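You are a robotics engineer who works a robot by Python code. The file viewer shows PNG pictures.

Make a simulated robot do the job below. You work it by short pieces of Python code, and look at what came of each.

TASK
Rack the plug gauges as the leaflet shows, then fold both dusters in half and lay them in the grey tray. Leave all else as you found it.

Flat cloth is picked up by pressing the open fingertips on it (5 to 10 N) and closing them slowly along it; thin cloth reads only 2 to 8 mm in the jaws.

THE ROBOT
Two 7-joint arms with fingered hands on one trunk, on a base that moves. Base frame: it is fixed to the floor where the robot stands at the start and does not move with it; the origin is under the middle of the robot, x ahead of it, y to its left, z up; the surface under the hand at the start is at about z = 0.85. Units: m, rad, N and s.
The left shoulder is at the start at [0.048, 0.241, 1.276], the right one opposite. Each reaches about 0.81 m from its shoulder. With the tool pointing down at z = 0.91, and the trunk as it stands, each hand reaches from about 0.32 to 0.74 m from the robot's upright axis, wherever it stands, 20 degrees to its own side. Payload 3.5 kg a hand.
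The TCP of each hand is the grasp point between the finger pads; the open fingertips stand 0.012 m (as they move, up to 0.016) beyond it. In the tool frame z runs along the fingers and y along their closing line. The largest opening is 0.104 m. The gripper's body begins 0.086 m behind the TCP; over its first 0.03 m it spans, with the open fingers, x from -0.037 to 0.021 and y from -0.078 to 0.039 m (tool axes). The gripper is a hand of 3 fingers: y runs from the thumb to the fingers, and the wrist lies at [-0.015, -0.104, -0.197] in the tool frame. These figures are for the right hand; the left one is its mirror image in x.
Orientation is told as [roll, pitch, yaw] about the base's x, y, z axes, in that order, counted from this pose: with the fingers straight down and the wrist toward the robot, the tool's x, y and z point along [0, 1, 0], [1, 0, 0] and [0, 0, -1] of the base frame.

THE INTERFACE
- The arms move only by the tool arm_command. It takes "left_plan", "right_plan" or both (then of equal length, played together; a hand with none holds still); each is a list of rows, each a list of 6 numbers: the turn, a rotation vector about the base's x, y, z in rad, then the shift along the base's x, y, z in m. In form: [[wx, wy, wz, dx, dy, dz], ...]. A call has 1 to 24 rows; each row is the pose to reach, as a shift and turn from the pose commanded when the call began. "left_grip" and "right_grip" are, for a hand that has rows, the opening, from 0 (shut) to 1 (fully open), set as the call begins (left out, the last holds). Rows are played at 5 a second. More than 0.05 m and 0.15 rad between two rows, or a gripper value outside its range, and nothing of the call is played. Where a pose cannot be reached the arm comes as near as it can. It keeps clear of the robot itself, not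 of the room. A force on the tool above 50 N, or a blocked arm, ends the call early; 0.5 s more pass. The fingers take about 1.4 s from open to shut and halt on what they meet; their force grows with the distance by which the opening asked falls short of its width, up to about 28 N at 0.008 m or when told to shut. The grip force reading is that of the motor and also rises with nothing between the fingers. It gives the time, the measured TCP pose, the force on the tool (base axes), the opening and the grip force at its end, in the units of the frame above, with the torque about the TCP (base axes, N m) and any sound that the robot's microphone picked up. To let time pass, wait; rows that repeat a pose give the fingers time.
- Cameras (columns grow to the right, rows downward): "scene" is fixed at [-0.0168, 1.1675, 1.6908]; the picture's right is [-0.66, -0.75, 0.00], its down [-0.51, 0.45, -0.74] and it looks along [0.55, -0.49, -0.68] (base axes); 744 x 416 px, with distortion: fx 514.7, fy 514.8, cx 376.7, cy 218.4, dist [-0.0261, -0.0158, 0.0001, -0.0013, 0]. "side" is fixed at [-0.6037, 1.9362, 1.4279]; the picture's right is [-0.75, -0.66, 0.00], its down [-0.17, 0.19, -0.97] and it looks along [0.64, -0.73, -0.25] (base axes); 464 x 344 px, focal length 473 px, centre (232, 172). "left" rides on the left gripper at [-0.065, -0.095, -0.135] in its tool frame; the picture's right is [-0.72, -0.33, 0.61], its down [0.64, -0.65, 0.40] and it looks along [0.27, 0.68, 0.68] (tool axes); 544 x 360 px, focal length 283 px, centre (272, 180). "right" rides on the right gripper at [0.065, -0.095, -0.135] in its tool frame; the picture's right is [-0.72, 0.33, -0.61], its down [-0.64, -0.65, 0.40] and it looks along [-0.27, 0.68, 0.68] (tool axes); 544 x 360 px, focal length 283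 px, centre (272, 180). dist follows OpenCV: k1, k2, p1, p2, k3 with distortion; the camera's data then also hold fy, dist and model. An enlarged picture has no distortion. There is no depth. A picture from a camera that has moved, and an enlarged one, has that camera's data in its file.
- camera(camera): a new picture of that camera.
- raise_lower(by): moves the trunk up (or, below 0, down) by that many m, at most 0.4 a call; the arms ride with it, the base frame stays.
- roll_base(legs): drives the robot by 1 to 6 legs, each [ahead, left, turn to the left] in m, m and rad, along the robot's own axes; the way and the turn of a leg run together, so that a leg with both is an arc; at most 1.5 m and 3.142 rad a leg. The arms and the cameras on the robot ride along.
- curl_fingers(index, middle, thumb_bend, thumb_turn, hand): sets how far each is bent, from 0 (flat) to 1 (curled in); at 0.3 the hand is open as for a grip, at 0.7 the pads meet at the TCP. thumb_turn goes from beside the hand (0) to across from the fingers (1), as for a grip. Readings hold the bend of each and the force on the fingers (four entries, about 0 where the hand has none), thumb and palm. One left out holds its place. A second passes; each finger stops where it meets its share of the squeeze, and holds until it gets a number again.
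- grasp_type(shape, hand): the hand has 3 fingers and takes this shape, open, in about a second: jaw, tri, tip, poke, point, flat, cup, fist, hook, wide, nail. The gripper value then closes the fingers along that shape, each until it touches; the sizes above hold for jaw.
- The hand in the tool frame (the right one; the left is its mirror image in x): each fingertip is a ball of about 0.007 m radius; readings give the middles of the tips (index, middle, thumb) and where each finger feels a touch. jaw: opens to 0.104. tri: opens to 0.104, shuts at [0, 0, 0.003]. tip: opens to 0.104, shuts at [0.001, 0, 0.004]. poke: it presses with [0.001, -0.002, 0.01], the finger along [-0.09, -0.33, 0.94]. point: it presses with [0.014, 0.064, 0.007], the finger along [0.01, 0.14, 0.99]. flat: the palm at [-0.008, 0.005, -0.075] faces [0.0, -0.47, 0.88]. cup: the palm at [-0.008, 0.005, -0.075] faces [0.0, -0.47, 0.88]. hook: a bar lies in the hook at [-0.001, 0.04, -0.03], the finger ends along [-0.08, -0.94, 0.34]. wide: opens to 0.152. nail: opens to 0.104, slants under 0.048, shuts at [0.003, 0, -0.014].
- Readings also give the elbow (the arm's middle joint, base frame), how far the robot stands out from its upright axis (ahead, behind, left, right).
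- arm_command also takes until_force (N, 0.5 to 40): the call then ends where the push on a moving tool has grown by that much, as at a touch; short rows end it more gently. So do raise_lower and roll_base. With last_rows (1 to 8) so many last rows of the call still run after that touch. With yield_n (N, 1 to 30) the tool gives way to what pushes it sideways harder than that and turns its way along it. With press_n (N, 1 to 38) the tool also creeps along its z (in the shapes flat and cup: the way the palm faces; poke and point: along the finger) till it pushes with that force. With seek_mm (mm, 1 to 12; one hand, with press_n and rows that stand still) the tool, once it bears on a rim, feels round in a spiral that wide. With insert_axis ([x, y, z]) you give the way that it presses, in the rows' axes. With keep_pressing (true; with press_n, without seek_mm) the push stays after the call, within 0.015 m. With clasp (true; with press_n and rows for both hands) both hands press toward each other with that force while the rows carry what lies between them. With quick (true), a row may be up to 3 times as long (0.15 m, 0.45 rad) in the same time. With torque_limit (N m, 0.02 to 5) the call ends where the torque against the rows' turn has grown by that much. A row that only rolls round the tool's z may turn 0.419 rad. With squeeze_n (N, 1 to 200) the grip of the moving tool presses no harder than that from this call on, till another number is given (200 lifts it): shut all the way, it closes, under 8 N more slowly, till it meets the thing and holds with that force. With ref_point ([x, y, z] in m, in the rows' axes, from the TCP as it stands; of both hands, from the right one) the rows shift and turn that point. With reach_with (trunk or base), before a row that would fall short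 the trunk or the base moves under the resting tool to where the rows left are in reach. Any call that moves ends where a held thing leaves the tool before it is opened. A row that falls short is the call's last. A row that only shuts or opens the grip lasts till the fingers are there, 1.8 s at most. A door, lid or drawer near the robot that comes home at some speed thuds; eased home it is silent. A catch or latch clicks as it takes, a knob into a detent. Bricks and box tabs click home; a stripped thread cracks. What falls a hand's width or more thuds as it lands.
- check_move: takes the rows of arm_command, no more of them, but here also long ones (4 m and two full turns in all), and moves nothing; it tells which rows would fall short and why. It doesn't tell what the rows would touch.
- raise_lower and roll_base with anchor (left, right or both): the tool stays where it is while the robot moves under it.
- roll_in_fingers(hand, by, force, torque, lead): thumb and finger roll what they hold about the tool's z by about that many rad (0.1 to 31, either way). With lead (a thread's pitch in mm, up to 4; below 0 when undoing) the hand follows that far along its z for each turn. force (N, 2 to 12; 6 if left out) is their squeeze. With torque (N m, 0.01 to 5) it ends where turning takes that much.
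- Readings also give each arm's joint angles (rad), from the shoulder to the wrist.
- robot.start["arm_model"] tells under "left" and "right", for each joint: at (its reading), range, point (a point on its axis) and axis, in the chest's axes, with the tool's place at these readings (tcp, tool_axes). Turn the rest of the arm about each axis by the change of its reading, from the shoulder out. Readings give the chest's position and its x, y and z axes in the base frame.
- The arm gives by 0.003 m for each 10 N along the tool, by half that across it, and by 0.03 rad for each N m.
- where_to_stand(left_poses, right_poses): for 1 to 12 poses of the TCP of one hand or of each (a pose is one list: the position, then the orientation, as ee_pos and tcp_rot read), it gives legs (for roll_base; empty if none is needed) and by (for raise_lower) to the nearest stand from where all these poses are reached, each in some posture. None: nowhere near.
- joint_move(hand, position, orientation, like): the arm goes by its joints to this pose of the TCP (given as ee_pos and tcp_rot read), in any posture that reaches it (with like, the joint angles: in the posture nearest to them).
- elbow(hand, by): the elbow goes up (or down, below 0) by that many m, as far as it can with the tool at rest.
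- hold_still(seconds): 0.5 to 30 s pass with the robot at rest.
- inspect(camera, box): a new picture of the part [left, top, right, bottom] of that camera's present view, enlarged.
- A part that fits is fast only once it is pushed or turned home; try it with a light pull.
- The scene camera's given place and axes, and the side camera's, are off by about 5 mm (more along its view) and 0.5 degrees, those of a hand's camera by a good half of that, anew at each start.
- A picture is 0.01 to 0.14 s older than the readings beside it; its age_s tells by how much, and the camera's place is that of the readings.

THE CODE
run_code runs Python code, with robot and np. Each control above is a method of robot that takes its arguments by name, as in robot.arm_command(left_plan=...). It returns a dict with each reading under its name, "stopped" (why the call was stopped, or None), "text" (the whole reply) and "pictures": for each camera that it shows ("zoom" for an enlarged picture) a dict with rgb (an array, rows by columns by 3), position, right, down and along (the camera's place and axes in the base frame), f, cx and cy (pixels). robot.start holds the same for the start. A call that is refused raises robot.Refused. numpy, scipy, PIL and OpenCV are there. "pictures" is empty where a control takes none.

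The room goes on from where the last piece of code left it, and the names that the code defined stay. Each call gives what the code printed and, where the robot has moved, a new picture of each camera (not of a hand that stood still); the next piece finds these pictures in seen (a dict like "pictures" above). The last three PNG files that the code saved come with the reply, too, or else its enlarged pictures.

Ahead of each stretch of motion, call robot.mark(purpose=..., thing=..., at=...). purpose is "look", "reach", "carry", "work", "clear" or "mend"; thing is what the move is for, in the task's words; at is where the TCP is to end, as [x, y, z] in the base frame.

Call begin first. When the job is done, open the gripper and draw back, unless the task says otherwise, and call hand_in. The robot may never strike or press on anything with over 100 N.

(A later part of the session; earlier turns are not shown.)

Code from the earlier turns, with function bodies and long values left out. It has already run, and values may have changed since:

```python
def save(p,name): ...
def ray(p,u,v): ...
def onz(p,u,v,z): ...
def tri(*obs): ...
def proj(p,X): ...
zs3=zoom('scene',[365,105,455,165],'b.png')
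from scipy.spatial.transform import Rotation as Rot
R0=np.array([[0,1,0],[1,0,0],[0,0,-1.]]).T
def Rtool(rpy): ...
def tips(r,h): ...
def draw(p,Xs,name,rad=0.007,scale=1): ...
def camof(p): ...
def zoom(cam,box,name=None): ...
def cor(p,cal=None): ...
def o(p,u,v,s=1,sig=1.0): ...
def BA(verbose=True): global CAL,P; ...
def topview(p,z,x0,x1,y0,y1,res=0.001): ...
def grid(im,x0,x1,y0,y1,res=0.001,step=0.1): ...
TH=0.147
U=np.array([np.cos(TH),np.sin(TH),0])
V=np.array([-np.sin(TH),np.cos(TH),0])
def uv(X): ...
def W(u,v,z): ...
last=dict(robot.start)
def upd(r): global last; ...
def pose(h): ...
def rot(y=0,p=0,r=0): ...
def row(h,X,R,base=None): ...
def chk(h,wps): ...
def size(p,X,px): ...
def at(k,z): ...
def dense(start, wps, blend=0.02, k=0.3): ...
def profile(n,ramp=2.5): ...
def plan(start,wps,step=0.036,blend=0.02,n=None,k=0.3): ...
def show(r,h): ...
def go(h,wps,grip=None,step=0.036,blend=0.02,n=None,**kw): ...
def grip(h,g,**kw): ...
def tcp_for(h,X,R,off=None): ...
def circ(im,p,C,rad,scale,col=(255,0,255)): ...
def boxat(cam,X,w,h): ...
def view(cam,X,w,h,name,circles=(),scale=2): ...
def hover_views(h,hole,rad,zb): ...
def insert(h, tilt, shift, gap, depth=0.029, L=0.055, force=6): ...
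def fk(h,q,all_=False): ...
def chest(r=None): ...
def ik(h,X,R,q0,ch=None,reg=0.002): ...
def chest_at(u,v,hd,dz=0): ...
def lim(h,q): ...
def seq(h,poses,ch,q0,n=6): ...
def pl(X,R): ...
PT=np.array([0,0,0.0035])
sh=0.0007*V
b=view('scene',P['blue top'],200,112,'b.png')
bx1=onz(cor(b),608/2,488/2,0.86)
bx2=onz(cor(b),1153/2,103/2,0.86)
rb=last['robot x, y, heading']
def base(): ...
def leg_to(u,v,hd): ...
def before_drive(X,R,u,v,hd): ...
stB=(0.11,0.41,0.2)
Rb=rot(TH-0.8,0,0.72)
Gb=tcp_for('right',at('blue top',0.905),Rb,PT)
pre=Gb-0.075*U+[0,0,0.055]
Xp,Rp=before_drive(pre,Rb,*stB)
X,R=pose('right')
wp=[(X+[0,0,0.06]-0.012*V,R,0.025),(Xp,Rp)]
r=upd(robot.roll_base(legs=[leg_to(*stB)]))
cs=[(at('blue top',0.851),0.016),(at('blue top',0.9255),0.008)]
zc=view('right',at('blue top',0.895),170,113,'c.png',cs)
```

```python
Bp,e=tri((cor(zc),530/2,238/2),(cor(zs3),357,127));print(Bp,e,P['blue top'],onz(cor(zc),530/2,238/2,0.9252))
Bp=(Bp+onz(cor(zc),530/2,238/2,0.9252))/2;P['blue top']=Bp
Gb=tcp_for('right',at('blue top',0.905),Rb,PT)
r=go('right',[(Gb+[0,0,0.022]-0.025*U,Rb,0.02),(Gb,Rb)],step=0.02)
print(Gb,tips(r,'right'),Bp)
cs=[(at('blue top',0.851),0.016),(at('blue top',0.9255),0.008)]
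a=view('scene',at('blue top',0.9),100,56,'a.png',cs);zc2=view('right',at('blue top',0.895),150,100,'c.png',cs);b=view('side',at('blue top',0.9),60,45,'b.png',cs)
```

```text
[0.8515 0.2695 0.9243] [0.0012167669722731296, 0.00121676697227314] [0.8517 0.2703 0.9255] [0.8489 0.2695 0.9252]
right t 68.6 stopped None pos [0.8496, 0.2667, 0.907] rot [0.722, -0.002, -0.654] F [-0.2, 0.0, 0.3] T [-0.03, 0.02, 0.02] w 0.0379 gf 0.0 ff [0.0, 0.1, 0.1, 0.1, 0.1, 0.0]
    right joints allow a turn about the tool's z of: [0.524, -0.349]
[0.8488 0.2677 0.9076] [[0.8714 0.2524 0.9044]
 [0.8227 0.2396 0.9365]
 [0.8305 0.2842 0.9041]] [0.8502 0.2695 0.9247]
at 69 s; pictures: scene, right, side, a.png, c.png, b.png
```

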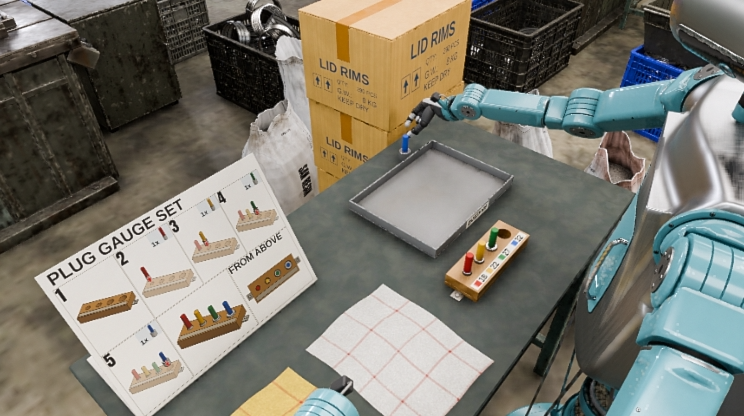

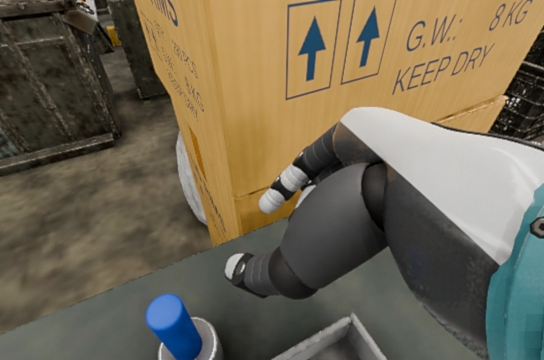

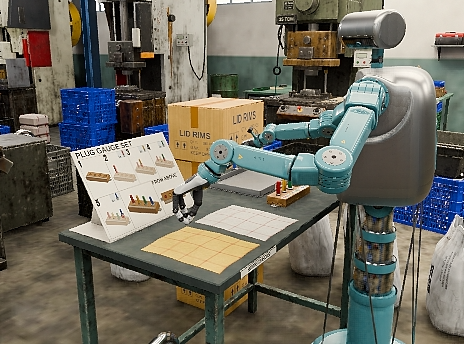

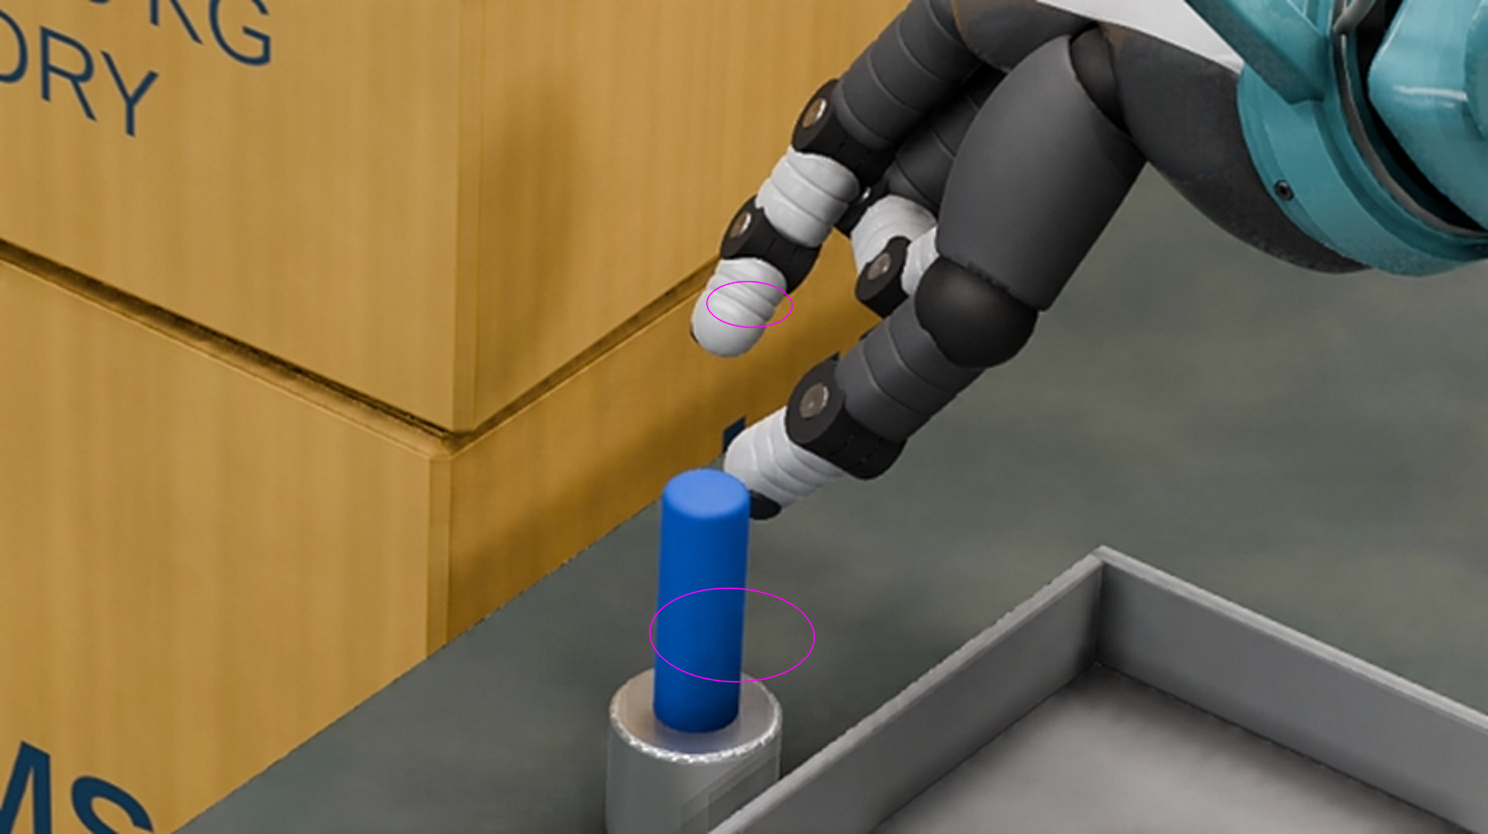

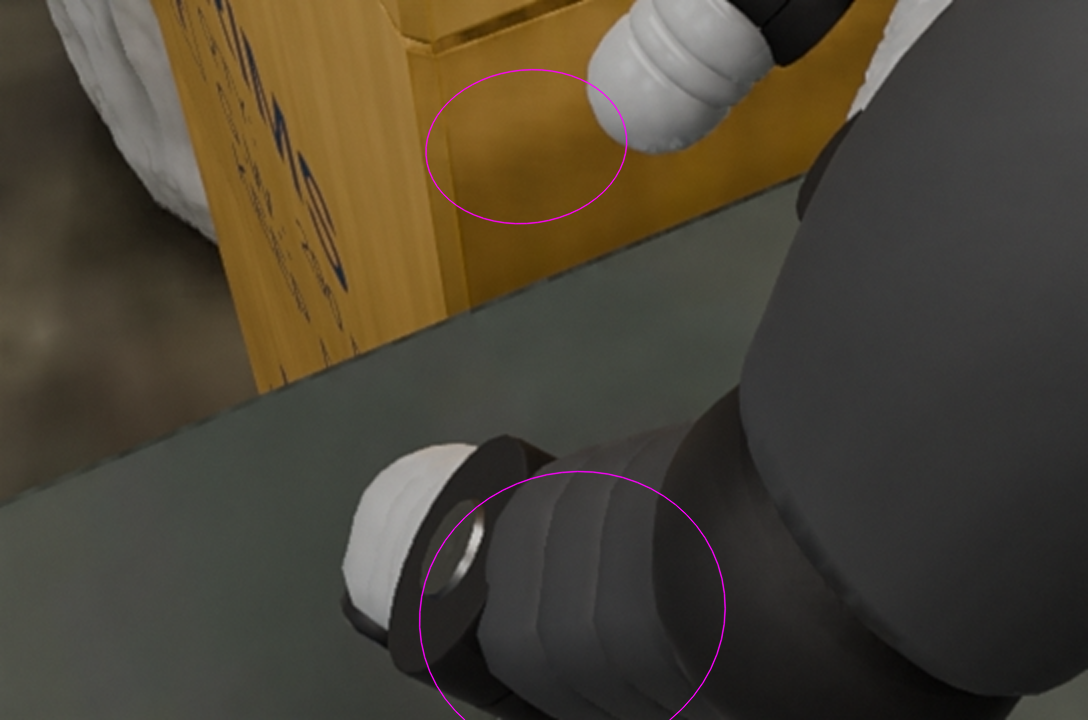

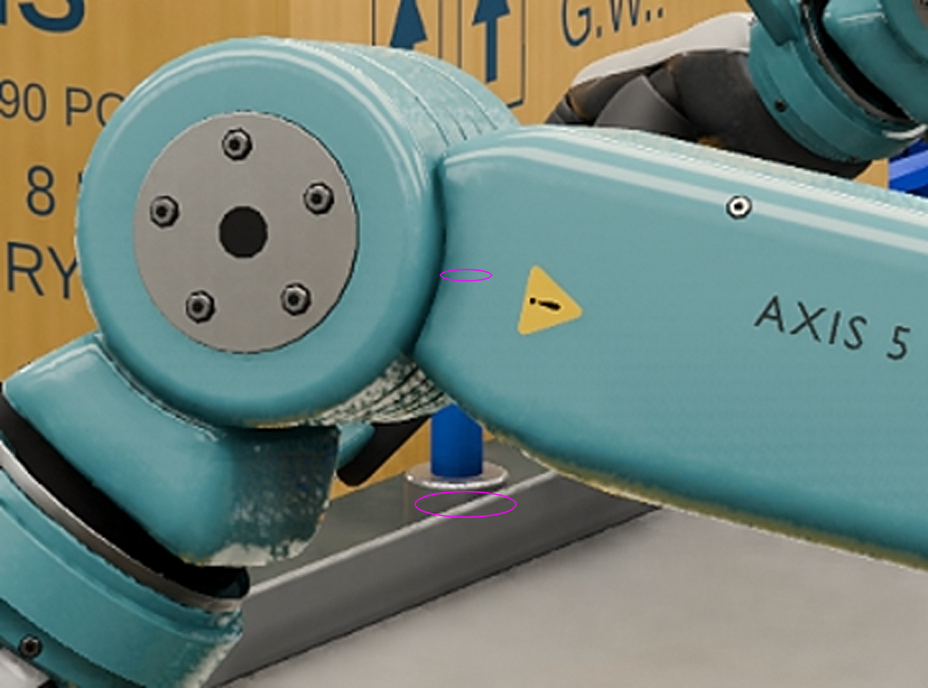

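```python
a=view('scene',at('blue top',0.9)+[-0.04,0.04,0],110,62,'a.png')
zc3=zoom('right',[90,240,270,360]);draw(zc3,[],'c.png',scale=2)
zt=zoom('scene',[335,105,535,265]);draw(cor(zt),[P[k] for k in('tray FR','tray FL','tray NR','tray NL')],'b.png',rad=0.002,scale=2)
```

```text
at 69 s; pictures: a.png, c.png, b.png
```

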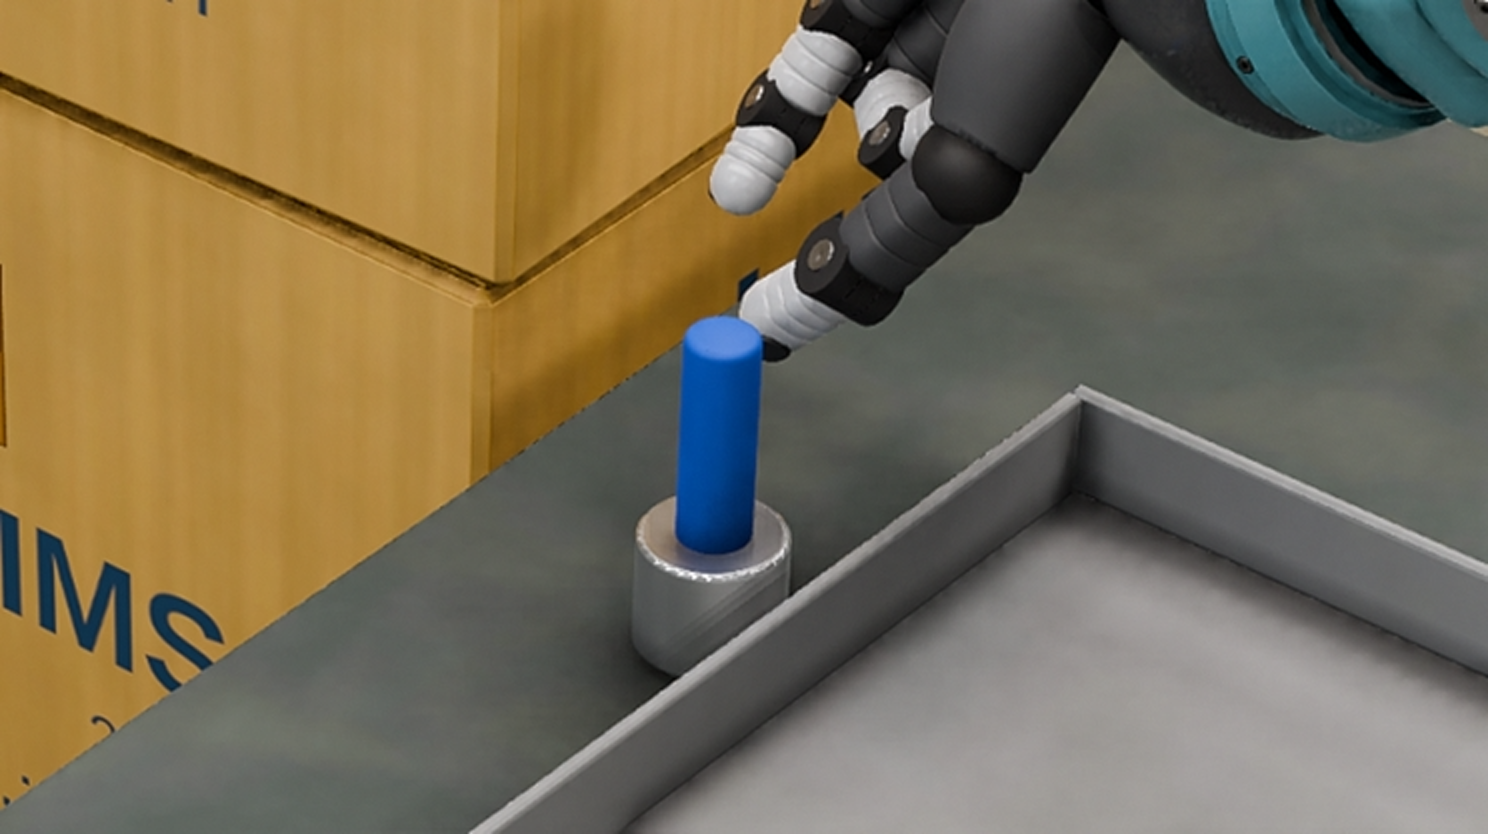

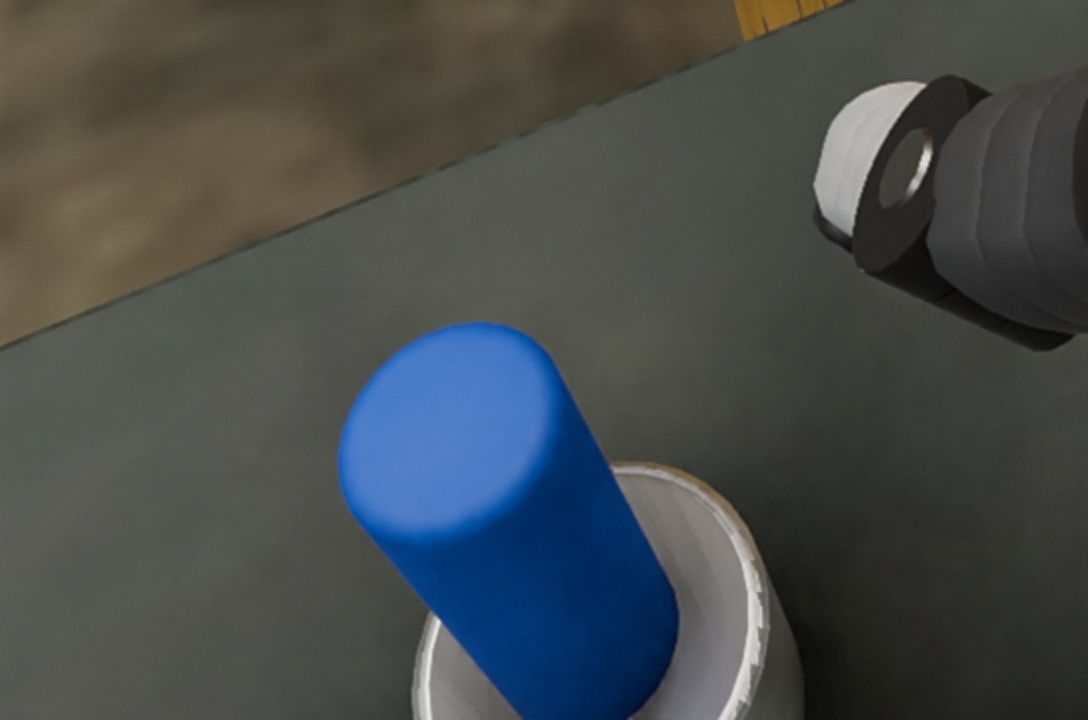

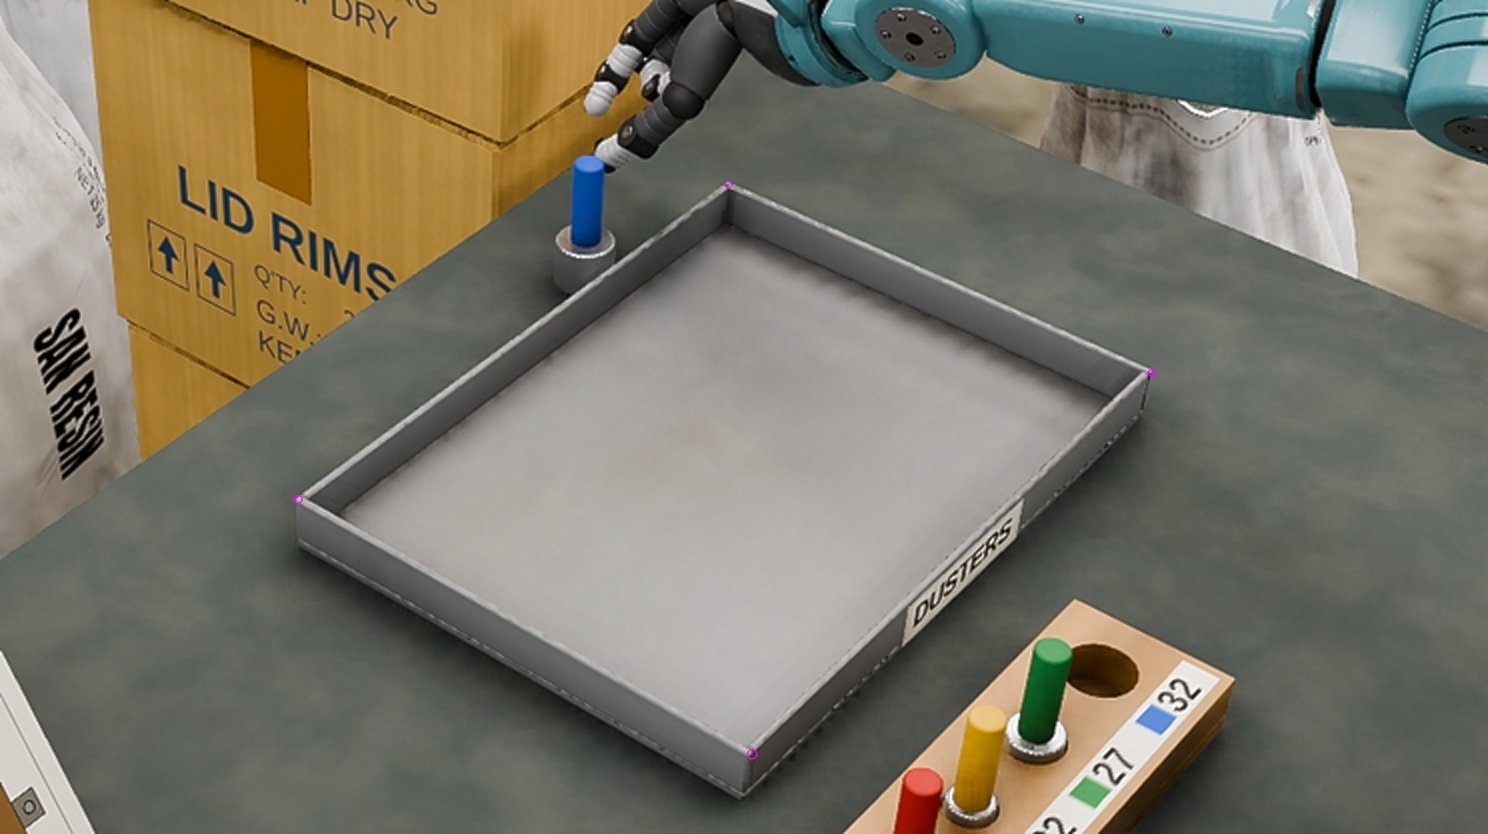

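```python
Bp,e=tri((cor(zc3),451/2,432/2),(cor(a),724/2,338/2));print(Bp,e,onz(cor(zc3),451/2,432/2,0.9252),onz(cor(a),724/2,338/2,0.9252),uv(Bp))
P['blue top']=Bp
HM=[((0,.026,.004),(.003,.038,-.012),.009),((.003,.038,-.012),(.006,.043,-.037),.010),((.006,.043,-.037),(.01,.03,-.08),.011),
((0,-.027,.003),(0,-.037,-.017),.010),((0,-.037,-.017),(0,-.045,-.05),.012),((0,-.045,-.05),(0,-.045,-.1),.021),
((-.012,.035,-.035),(-.01,.008,-.03),.009),((-.01,.008,-.03),(-.009,-.004,-.047),.009),((-.008,.02,-.09),(-.012,-.1,-.18),.035),((.065,-.095,-.135),(.065,-.095,-.14),.028)]
def clearance(h,wps,C,ztop,rad=0.008):
    st=pose(h);p,s=dense(st,wps);best=9
    for t in np.linspace(0,s[-1],120):
        q=np.array([np.interp(t,s,p[:,j]) for j in range(6)]);R=(Rot.from_rotvec(q[3:]/0.3)*st[1]).as_matrix()@R0
        for A,B,rr in HM:
            L=np.linspace(A,B,8)*([1,1,1] if h=='right' else [-1,1,1]);Q=q[:3]+L@R.T
            d=np.hypot(np.maximum(np.hypot(Q[:,0]-C[0],Q[:,1]-C[1])-rad,0),np.maximum(Q[:,2]-ztop,0))-rr;best=min(best,d.min())
    return best
X,R=pose('right');Rb=rot(TH-0.65,0,0.72)
Gb=tcp_for('right',at('blue top',0.905),Rb,PT)
wp=[(X+[0,0,0.052],R,0.014),(Gb+[0,0,0.052],Rb,0.014),(Gb,Rb)]
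cl_=clearance('right',wp,Bp,0.926);print(cl_);print(chk('right',[w[:2] for w in wp]))
if cl_>0.006:
    robot.mark(purpose='mend',thing='blue plug gauge',at=list(map(float,Gb)))
    r=go('right',wp,step=0.016)
    print(Gb,tips(r,'right'),Bp)
    cs=[(at('blue top',0.851),0.016),(at('blue top',0.9255),0.008)]
    a=view('scene',at('blue top',0.9),100,56,'a.png',cs);zc2=view('right',at('blue top',0.895),150,100,'c.png',cs)
```

```text
[0.8089 0.32   0.9254] [0.0007429315045348873, 0.0007429315045352167] [0.8082 0.3197 0.9252] [0.8101 0.3196 0.9252] [0.847  0.1981 0.9254]
0.009002012833053892
every row is in reach
right fingertips at the last pose, as now bent (base frame): [[0.832, 0.308, 0.905], [0.786, 0.287, 0.937], [0.786, 0.333, 0.906]]
right t 71.5 stopped None pos [0.8081, 0.3194, 0.9072] rot [0.722, -0.002, -0.503] F [0.8, 0.7, 0.5] T [-0.03, -0.04, 0.03] w 0.0379 gf 0.2 ff [0.0, 0.1, 0.0, 0.0, 0.1, 0.0]
    right joints allow a turn about the tool's z of: [1.047, -0.524]
[0.8078 0.318  0.9076] [[0.8318 0.3086 0.9046]
 [0.7856 0.2886 0.9367]
 [0.7866 0.3338 0.9043]] [0.8089 0.32   0.9254]
at 72 s; pictures: scene, right, side, a.png, c.png
```

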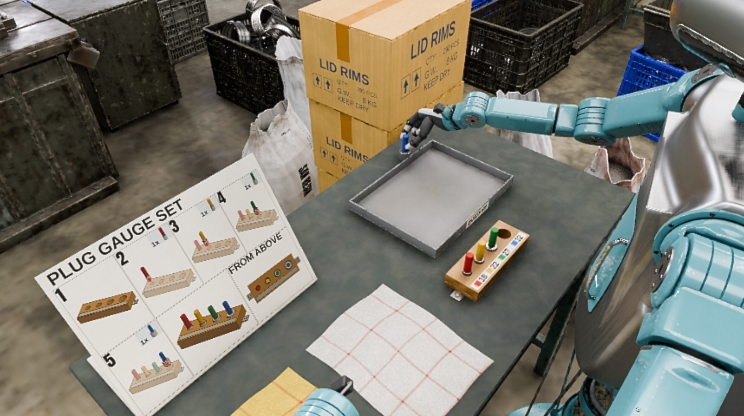

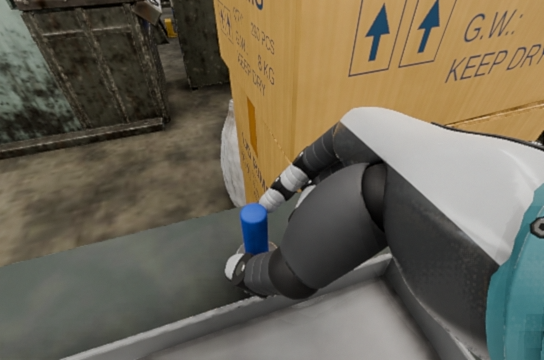

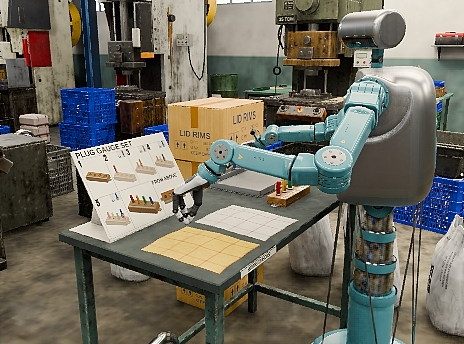

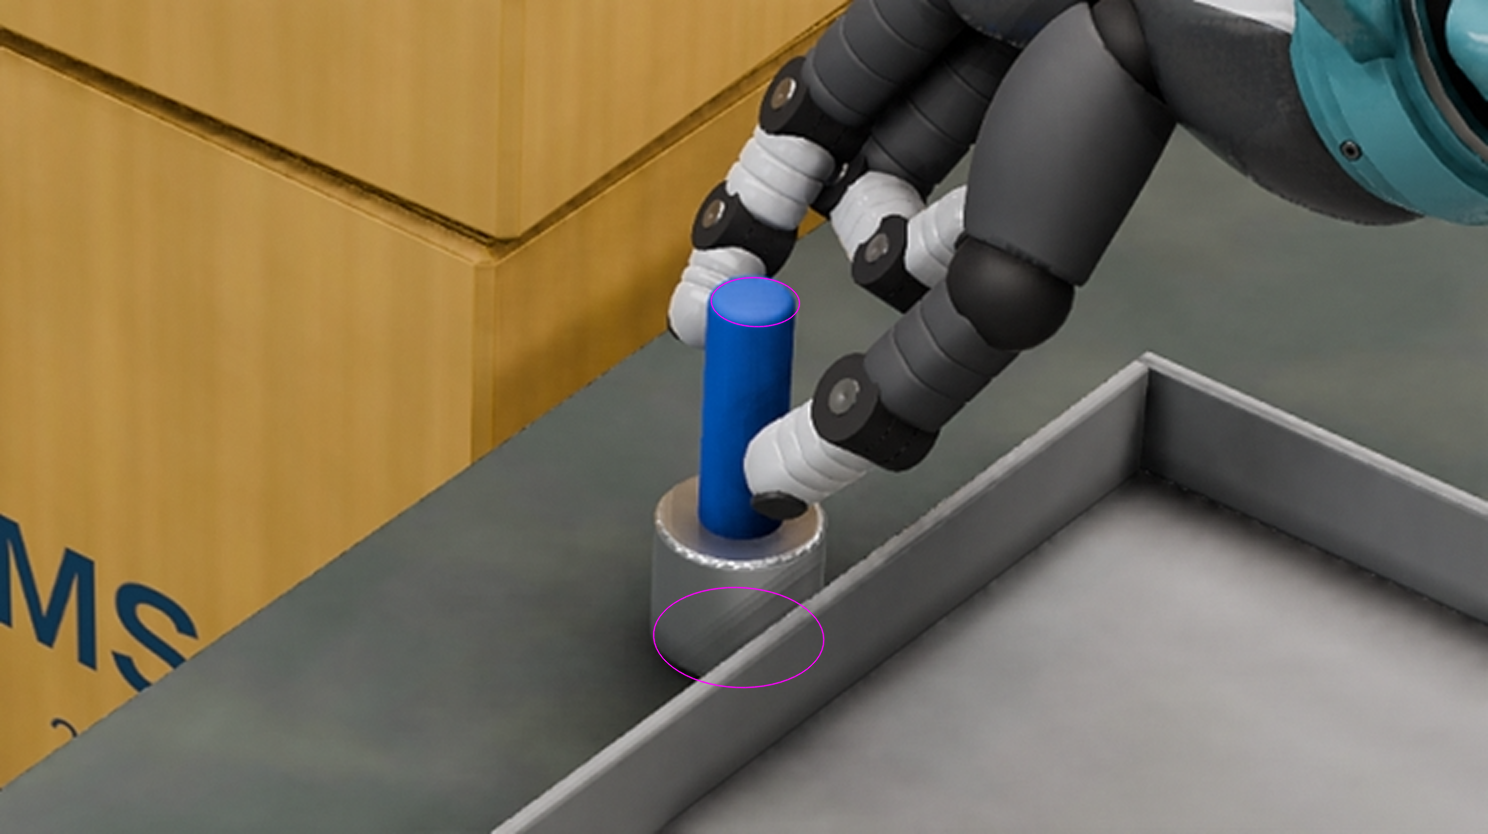

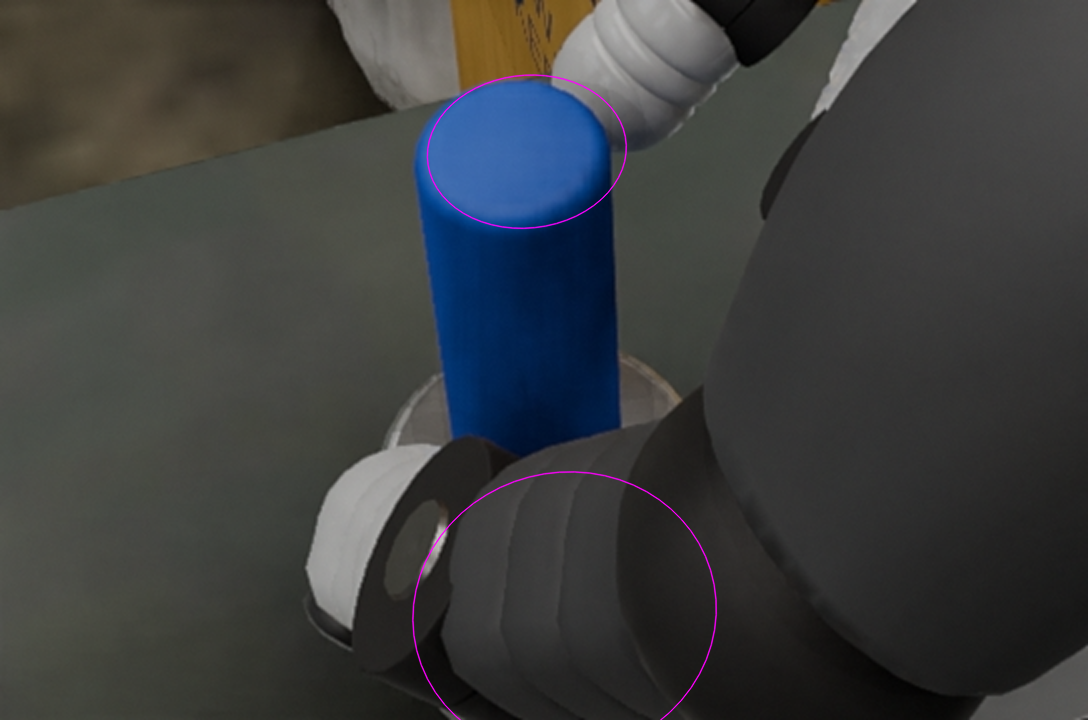

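```python
Q=onz(cor(zc2),513/2,153/2,0.9252);X,R=pose('right');print(Q,R0.T@R.inv().apply(np.r_[Q[:2],0.9045]-X))
r=grip('right',0.0,squeeze_n=7.5)
print(r['right_fingertips'],tips(r,'right'))
a=view('scene',at('blue top',0.9),100,56,'a.png',cs)
```

```text
[0.8089 0.3211 0.9252] [-0.0003 -0.0001  0.0033]
right t 73.5 stopped None pos [0.808, 0.3189, 0.9069] rot [0.721, -0.001, -0.503] F [0.4, -0.9, -0.1] T [0.01, -0.02, 0.01] w 0.0111 gf 8.2 ff [7.0, 0.0, 0.1, 0.0, 6.5, 0.0]
    right joints allow a turn about the tool's z of: [1.047, -0.524]
[[0.0012, 0.0089, 0.004], [-0.0088, -0.003, -0.052], [-0.0004, -0.0163, 0.0024]] [[0.8175 0.3177 0.9047]
 [0.7856 0.2845 0.9401]
 [0.7943 0.3279 0.9048]]
at 73 s; pictures: scene, right, side, a.png
```

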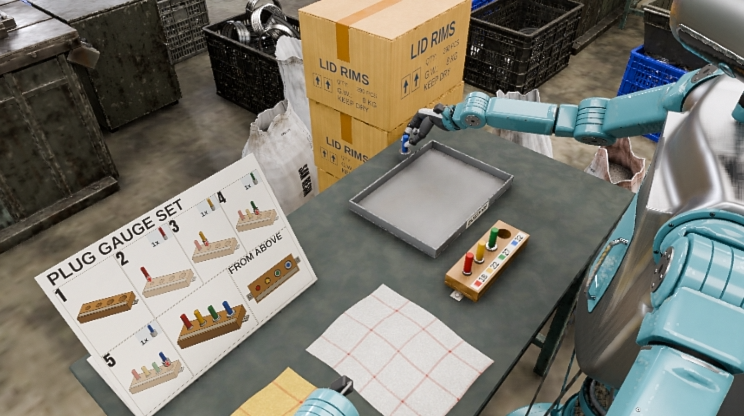

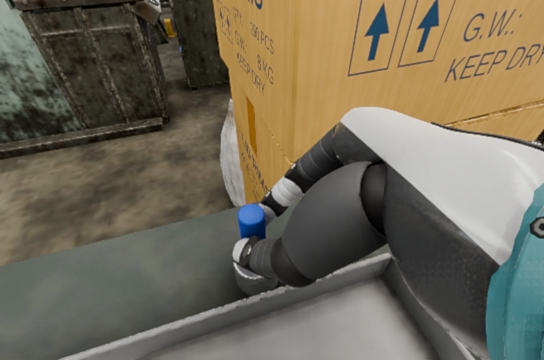

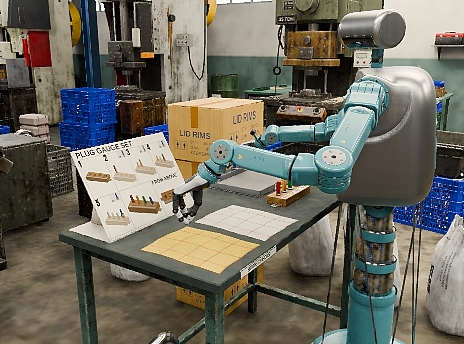

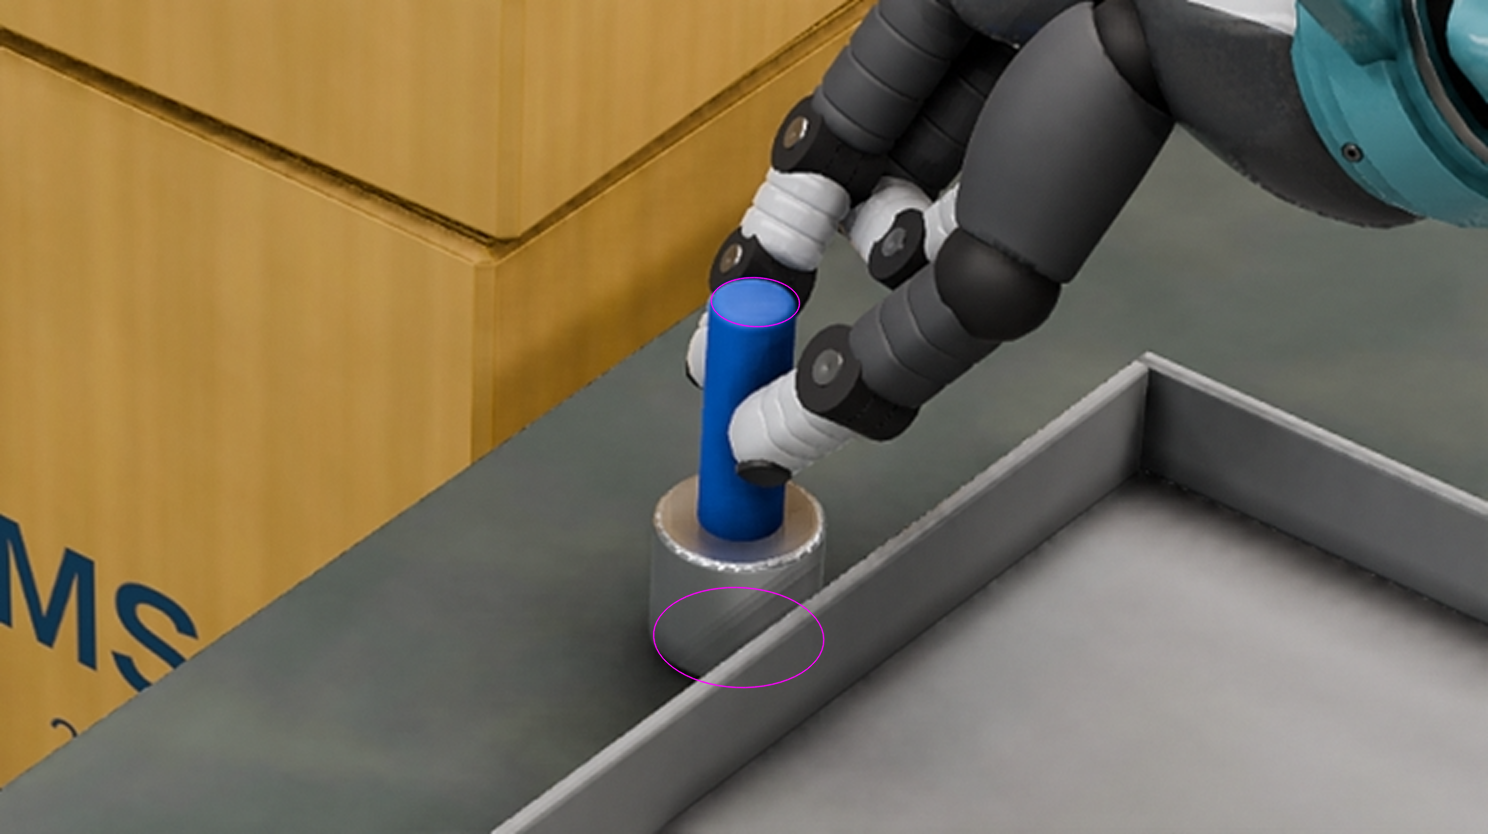

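```python
X,R=pose('right');tp=tips(last,'right');Bt=(tp[0]+tp[2])/2;Bt[2]=0.851;Lg=X[2]-0.851;foot=R.inv().apply(Bt-X)
Rh=rot(TH+0.05,0,0.721);H=at('h32',0.889)-Rh.apply(foot)
wp=[(X+[0,0,0.066],R,0.024),(H+[0,0,0.022],Rh,0.02),(H,Rh)]
print(chk('right',[w[:2] for w in wp]))
robot.mark(purpose='carry',thing='blue plug gauge',at=list(map(float,H-[0,0,0.03])))
r=go('right',wp,n=23,squeeze_n=11)
print(H,r['right_fingertips'])
zb=0.889
cs=[(at('h32',zb),0.016),(at('h32',zb+0.0745),0.008)]
a=view('scene',at('h32',0.915),100,56,'a.png',cs);c=view('right',at('h32',0.90),170,113,'c.png',cs+[(P['h32'],0.0171)]);b=view('side',at('h32',0.915),60,45,'b.png',cs)
```

```text
every row is in reach
right fingertips at the last pose, as now bent (base frame): [[0.434, 0.387, 0.943], [0.429, 0.34, 0.979], [0.409, 0.38, 0.944]]
right t 78.5 stopped None pos [0.4252, 0.3793, 0.9455] rot [0.716, 0.0, 0.199] F [-0.3, 0.6, -2.0] T [-0.03, -0.03, -0.01] w 0.0097 gf 11.3 ff [9.9, 0.1, 0.0, 0.1, 9.6, 0.0]
    right joints allow a turn about the tool's z of: [1.92, -5.76]
[0.425  0.3818 0.9449] [[0.0021, 0.0104, 0.0047], [-0.0093, -0.0019, -0.0574], [0.0004, -0.0155, 0.0027]]
at 79 s; pictures: scene, right, side, a.png, c.png, b.png
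```

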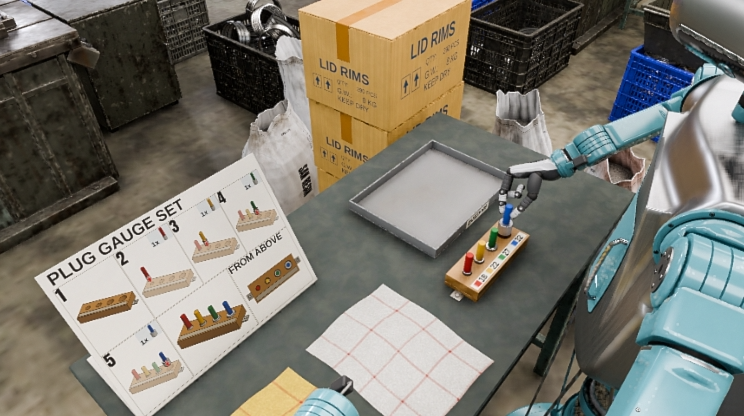

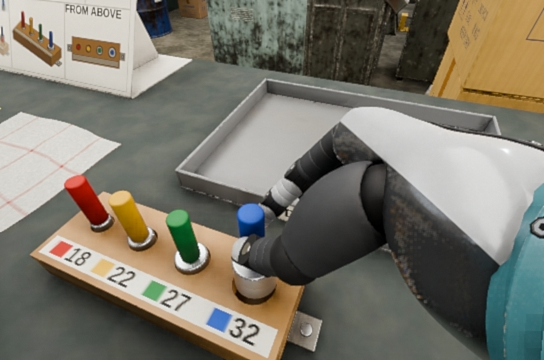

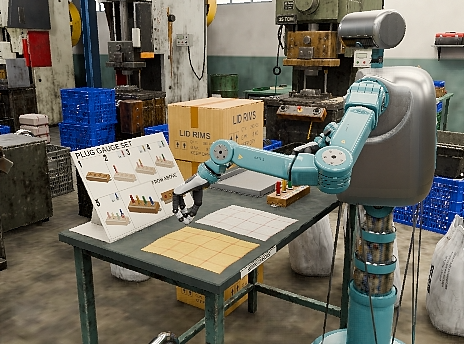

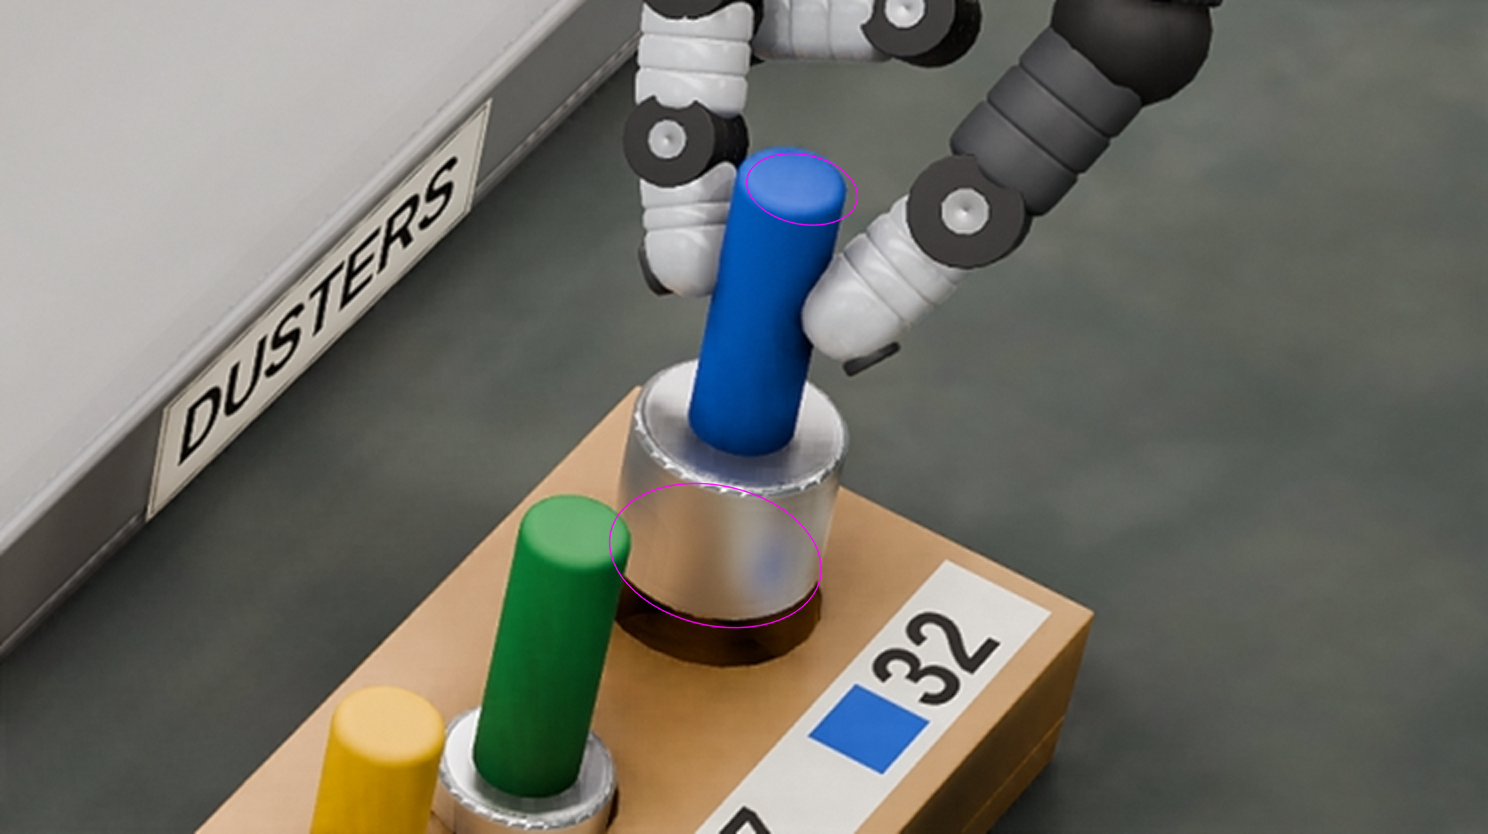

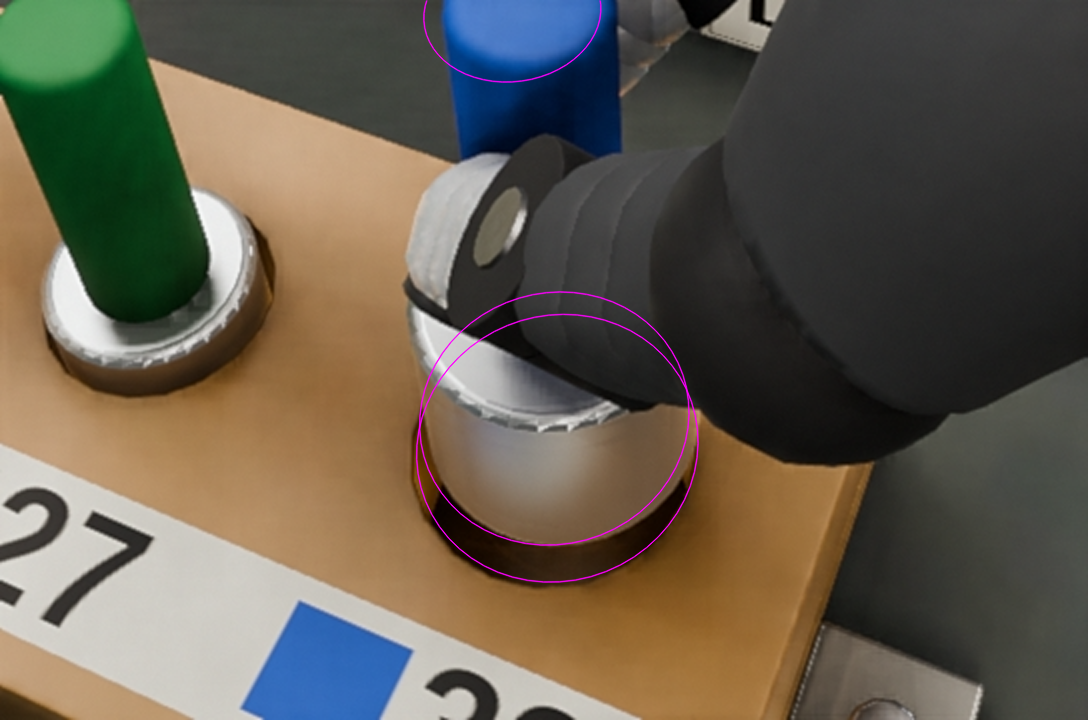

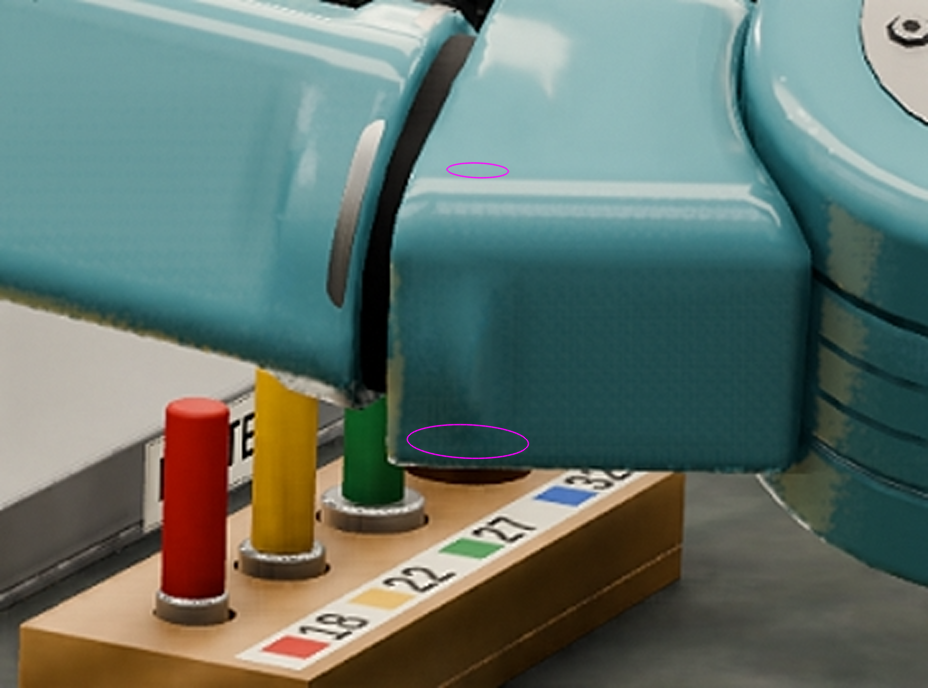

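```python
r=insert('right',(0.02,0.01),(-0.0009,0.0009),0.007,depth=0.028,L=0.056,force=4)
cs=[(at('h32',0.859+0.075),0.008)]
a=view('scene',at('h27',0.90),130,73,'a.png',cs)
```

```text
right t 80.9 stopped stopped in row 9 (right hand): the force on the tool changed by as much as was asked; the commanded pose now lies on the row's line, as far along as the tool got pos [0.4236, 0.3816, 0.9179] rot [0.725, -0.014, 0.2] F [0.0, 0.2, -1.0] T [-0.01, -0.05, -0.01] w 0.0097 gf 10.9 ff [9.9, 0.1, 0.1, 0.0, 10.1, 0.0]
    right joints allow a turn about the tool's z of: [2.094, -5.585] | stopped in row 9 (right hand): the force on the tool changed by as much as was asked; the commanded pose now lies on the row's line, as far along as the tool got
at 81 s; pictures: scene, right, side, a.png
```

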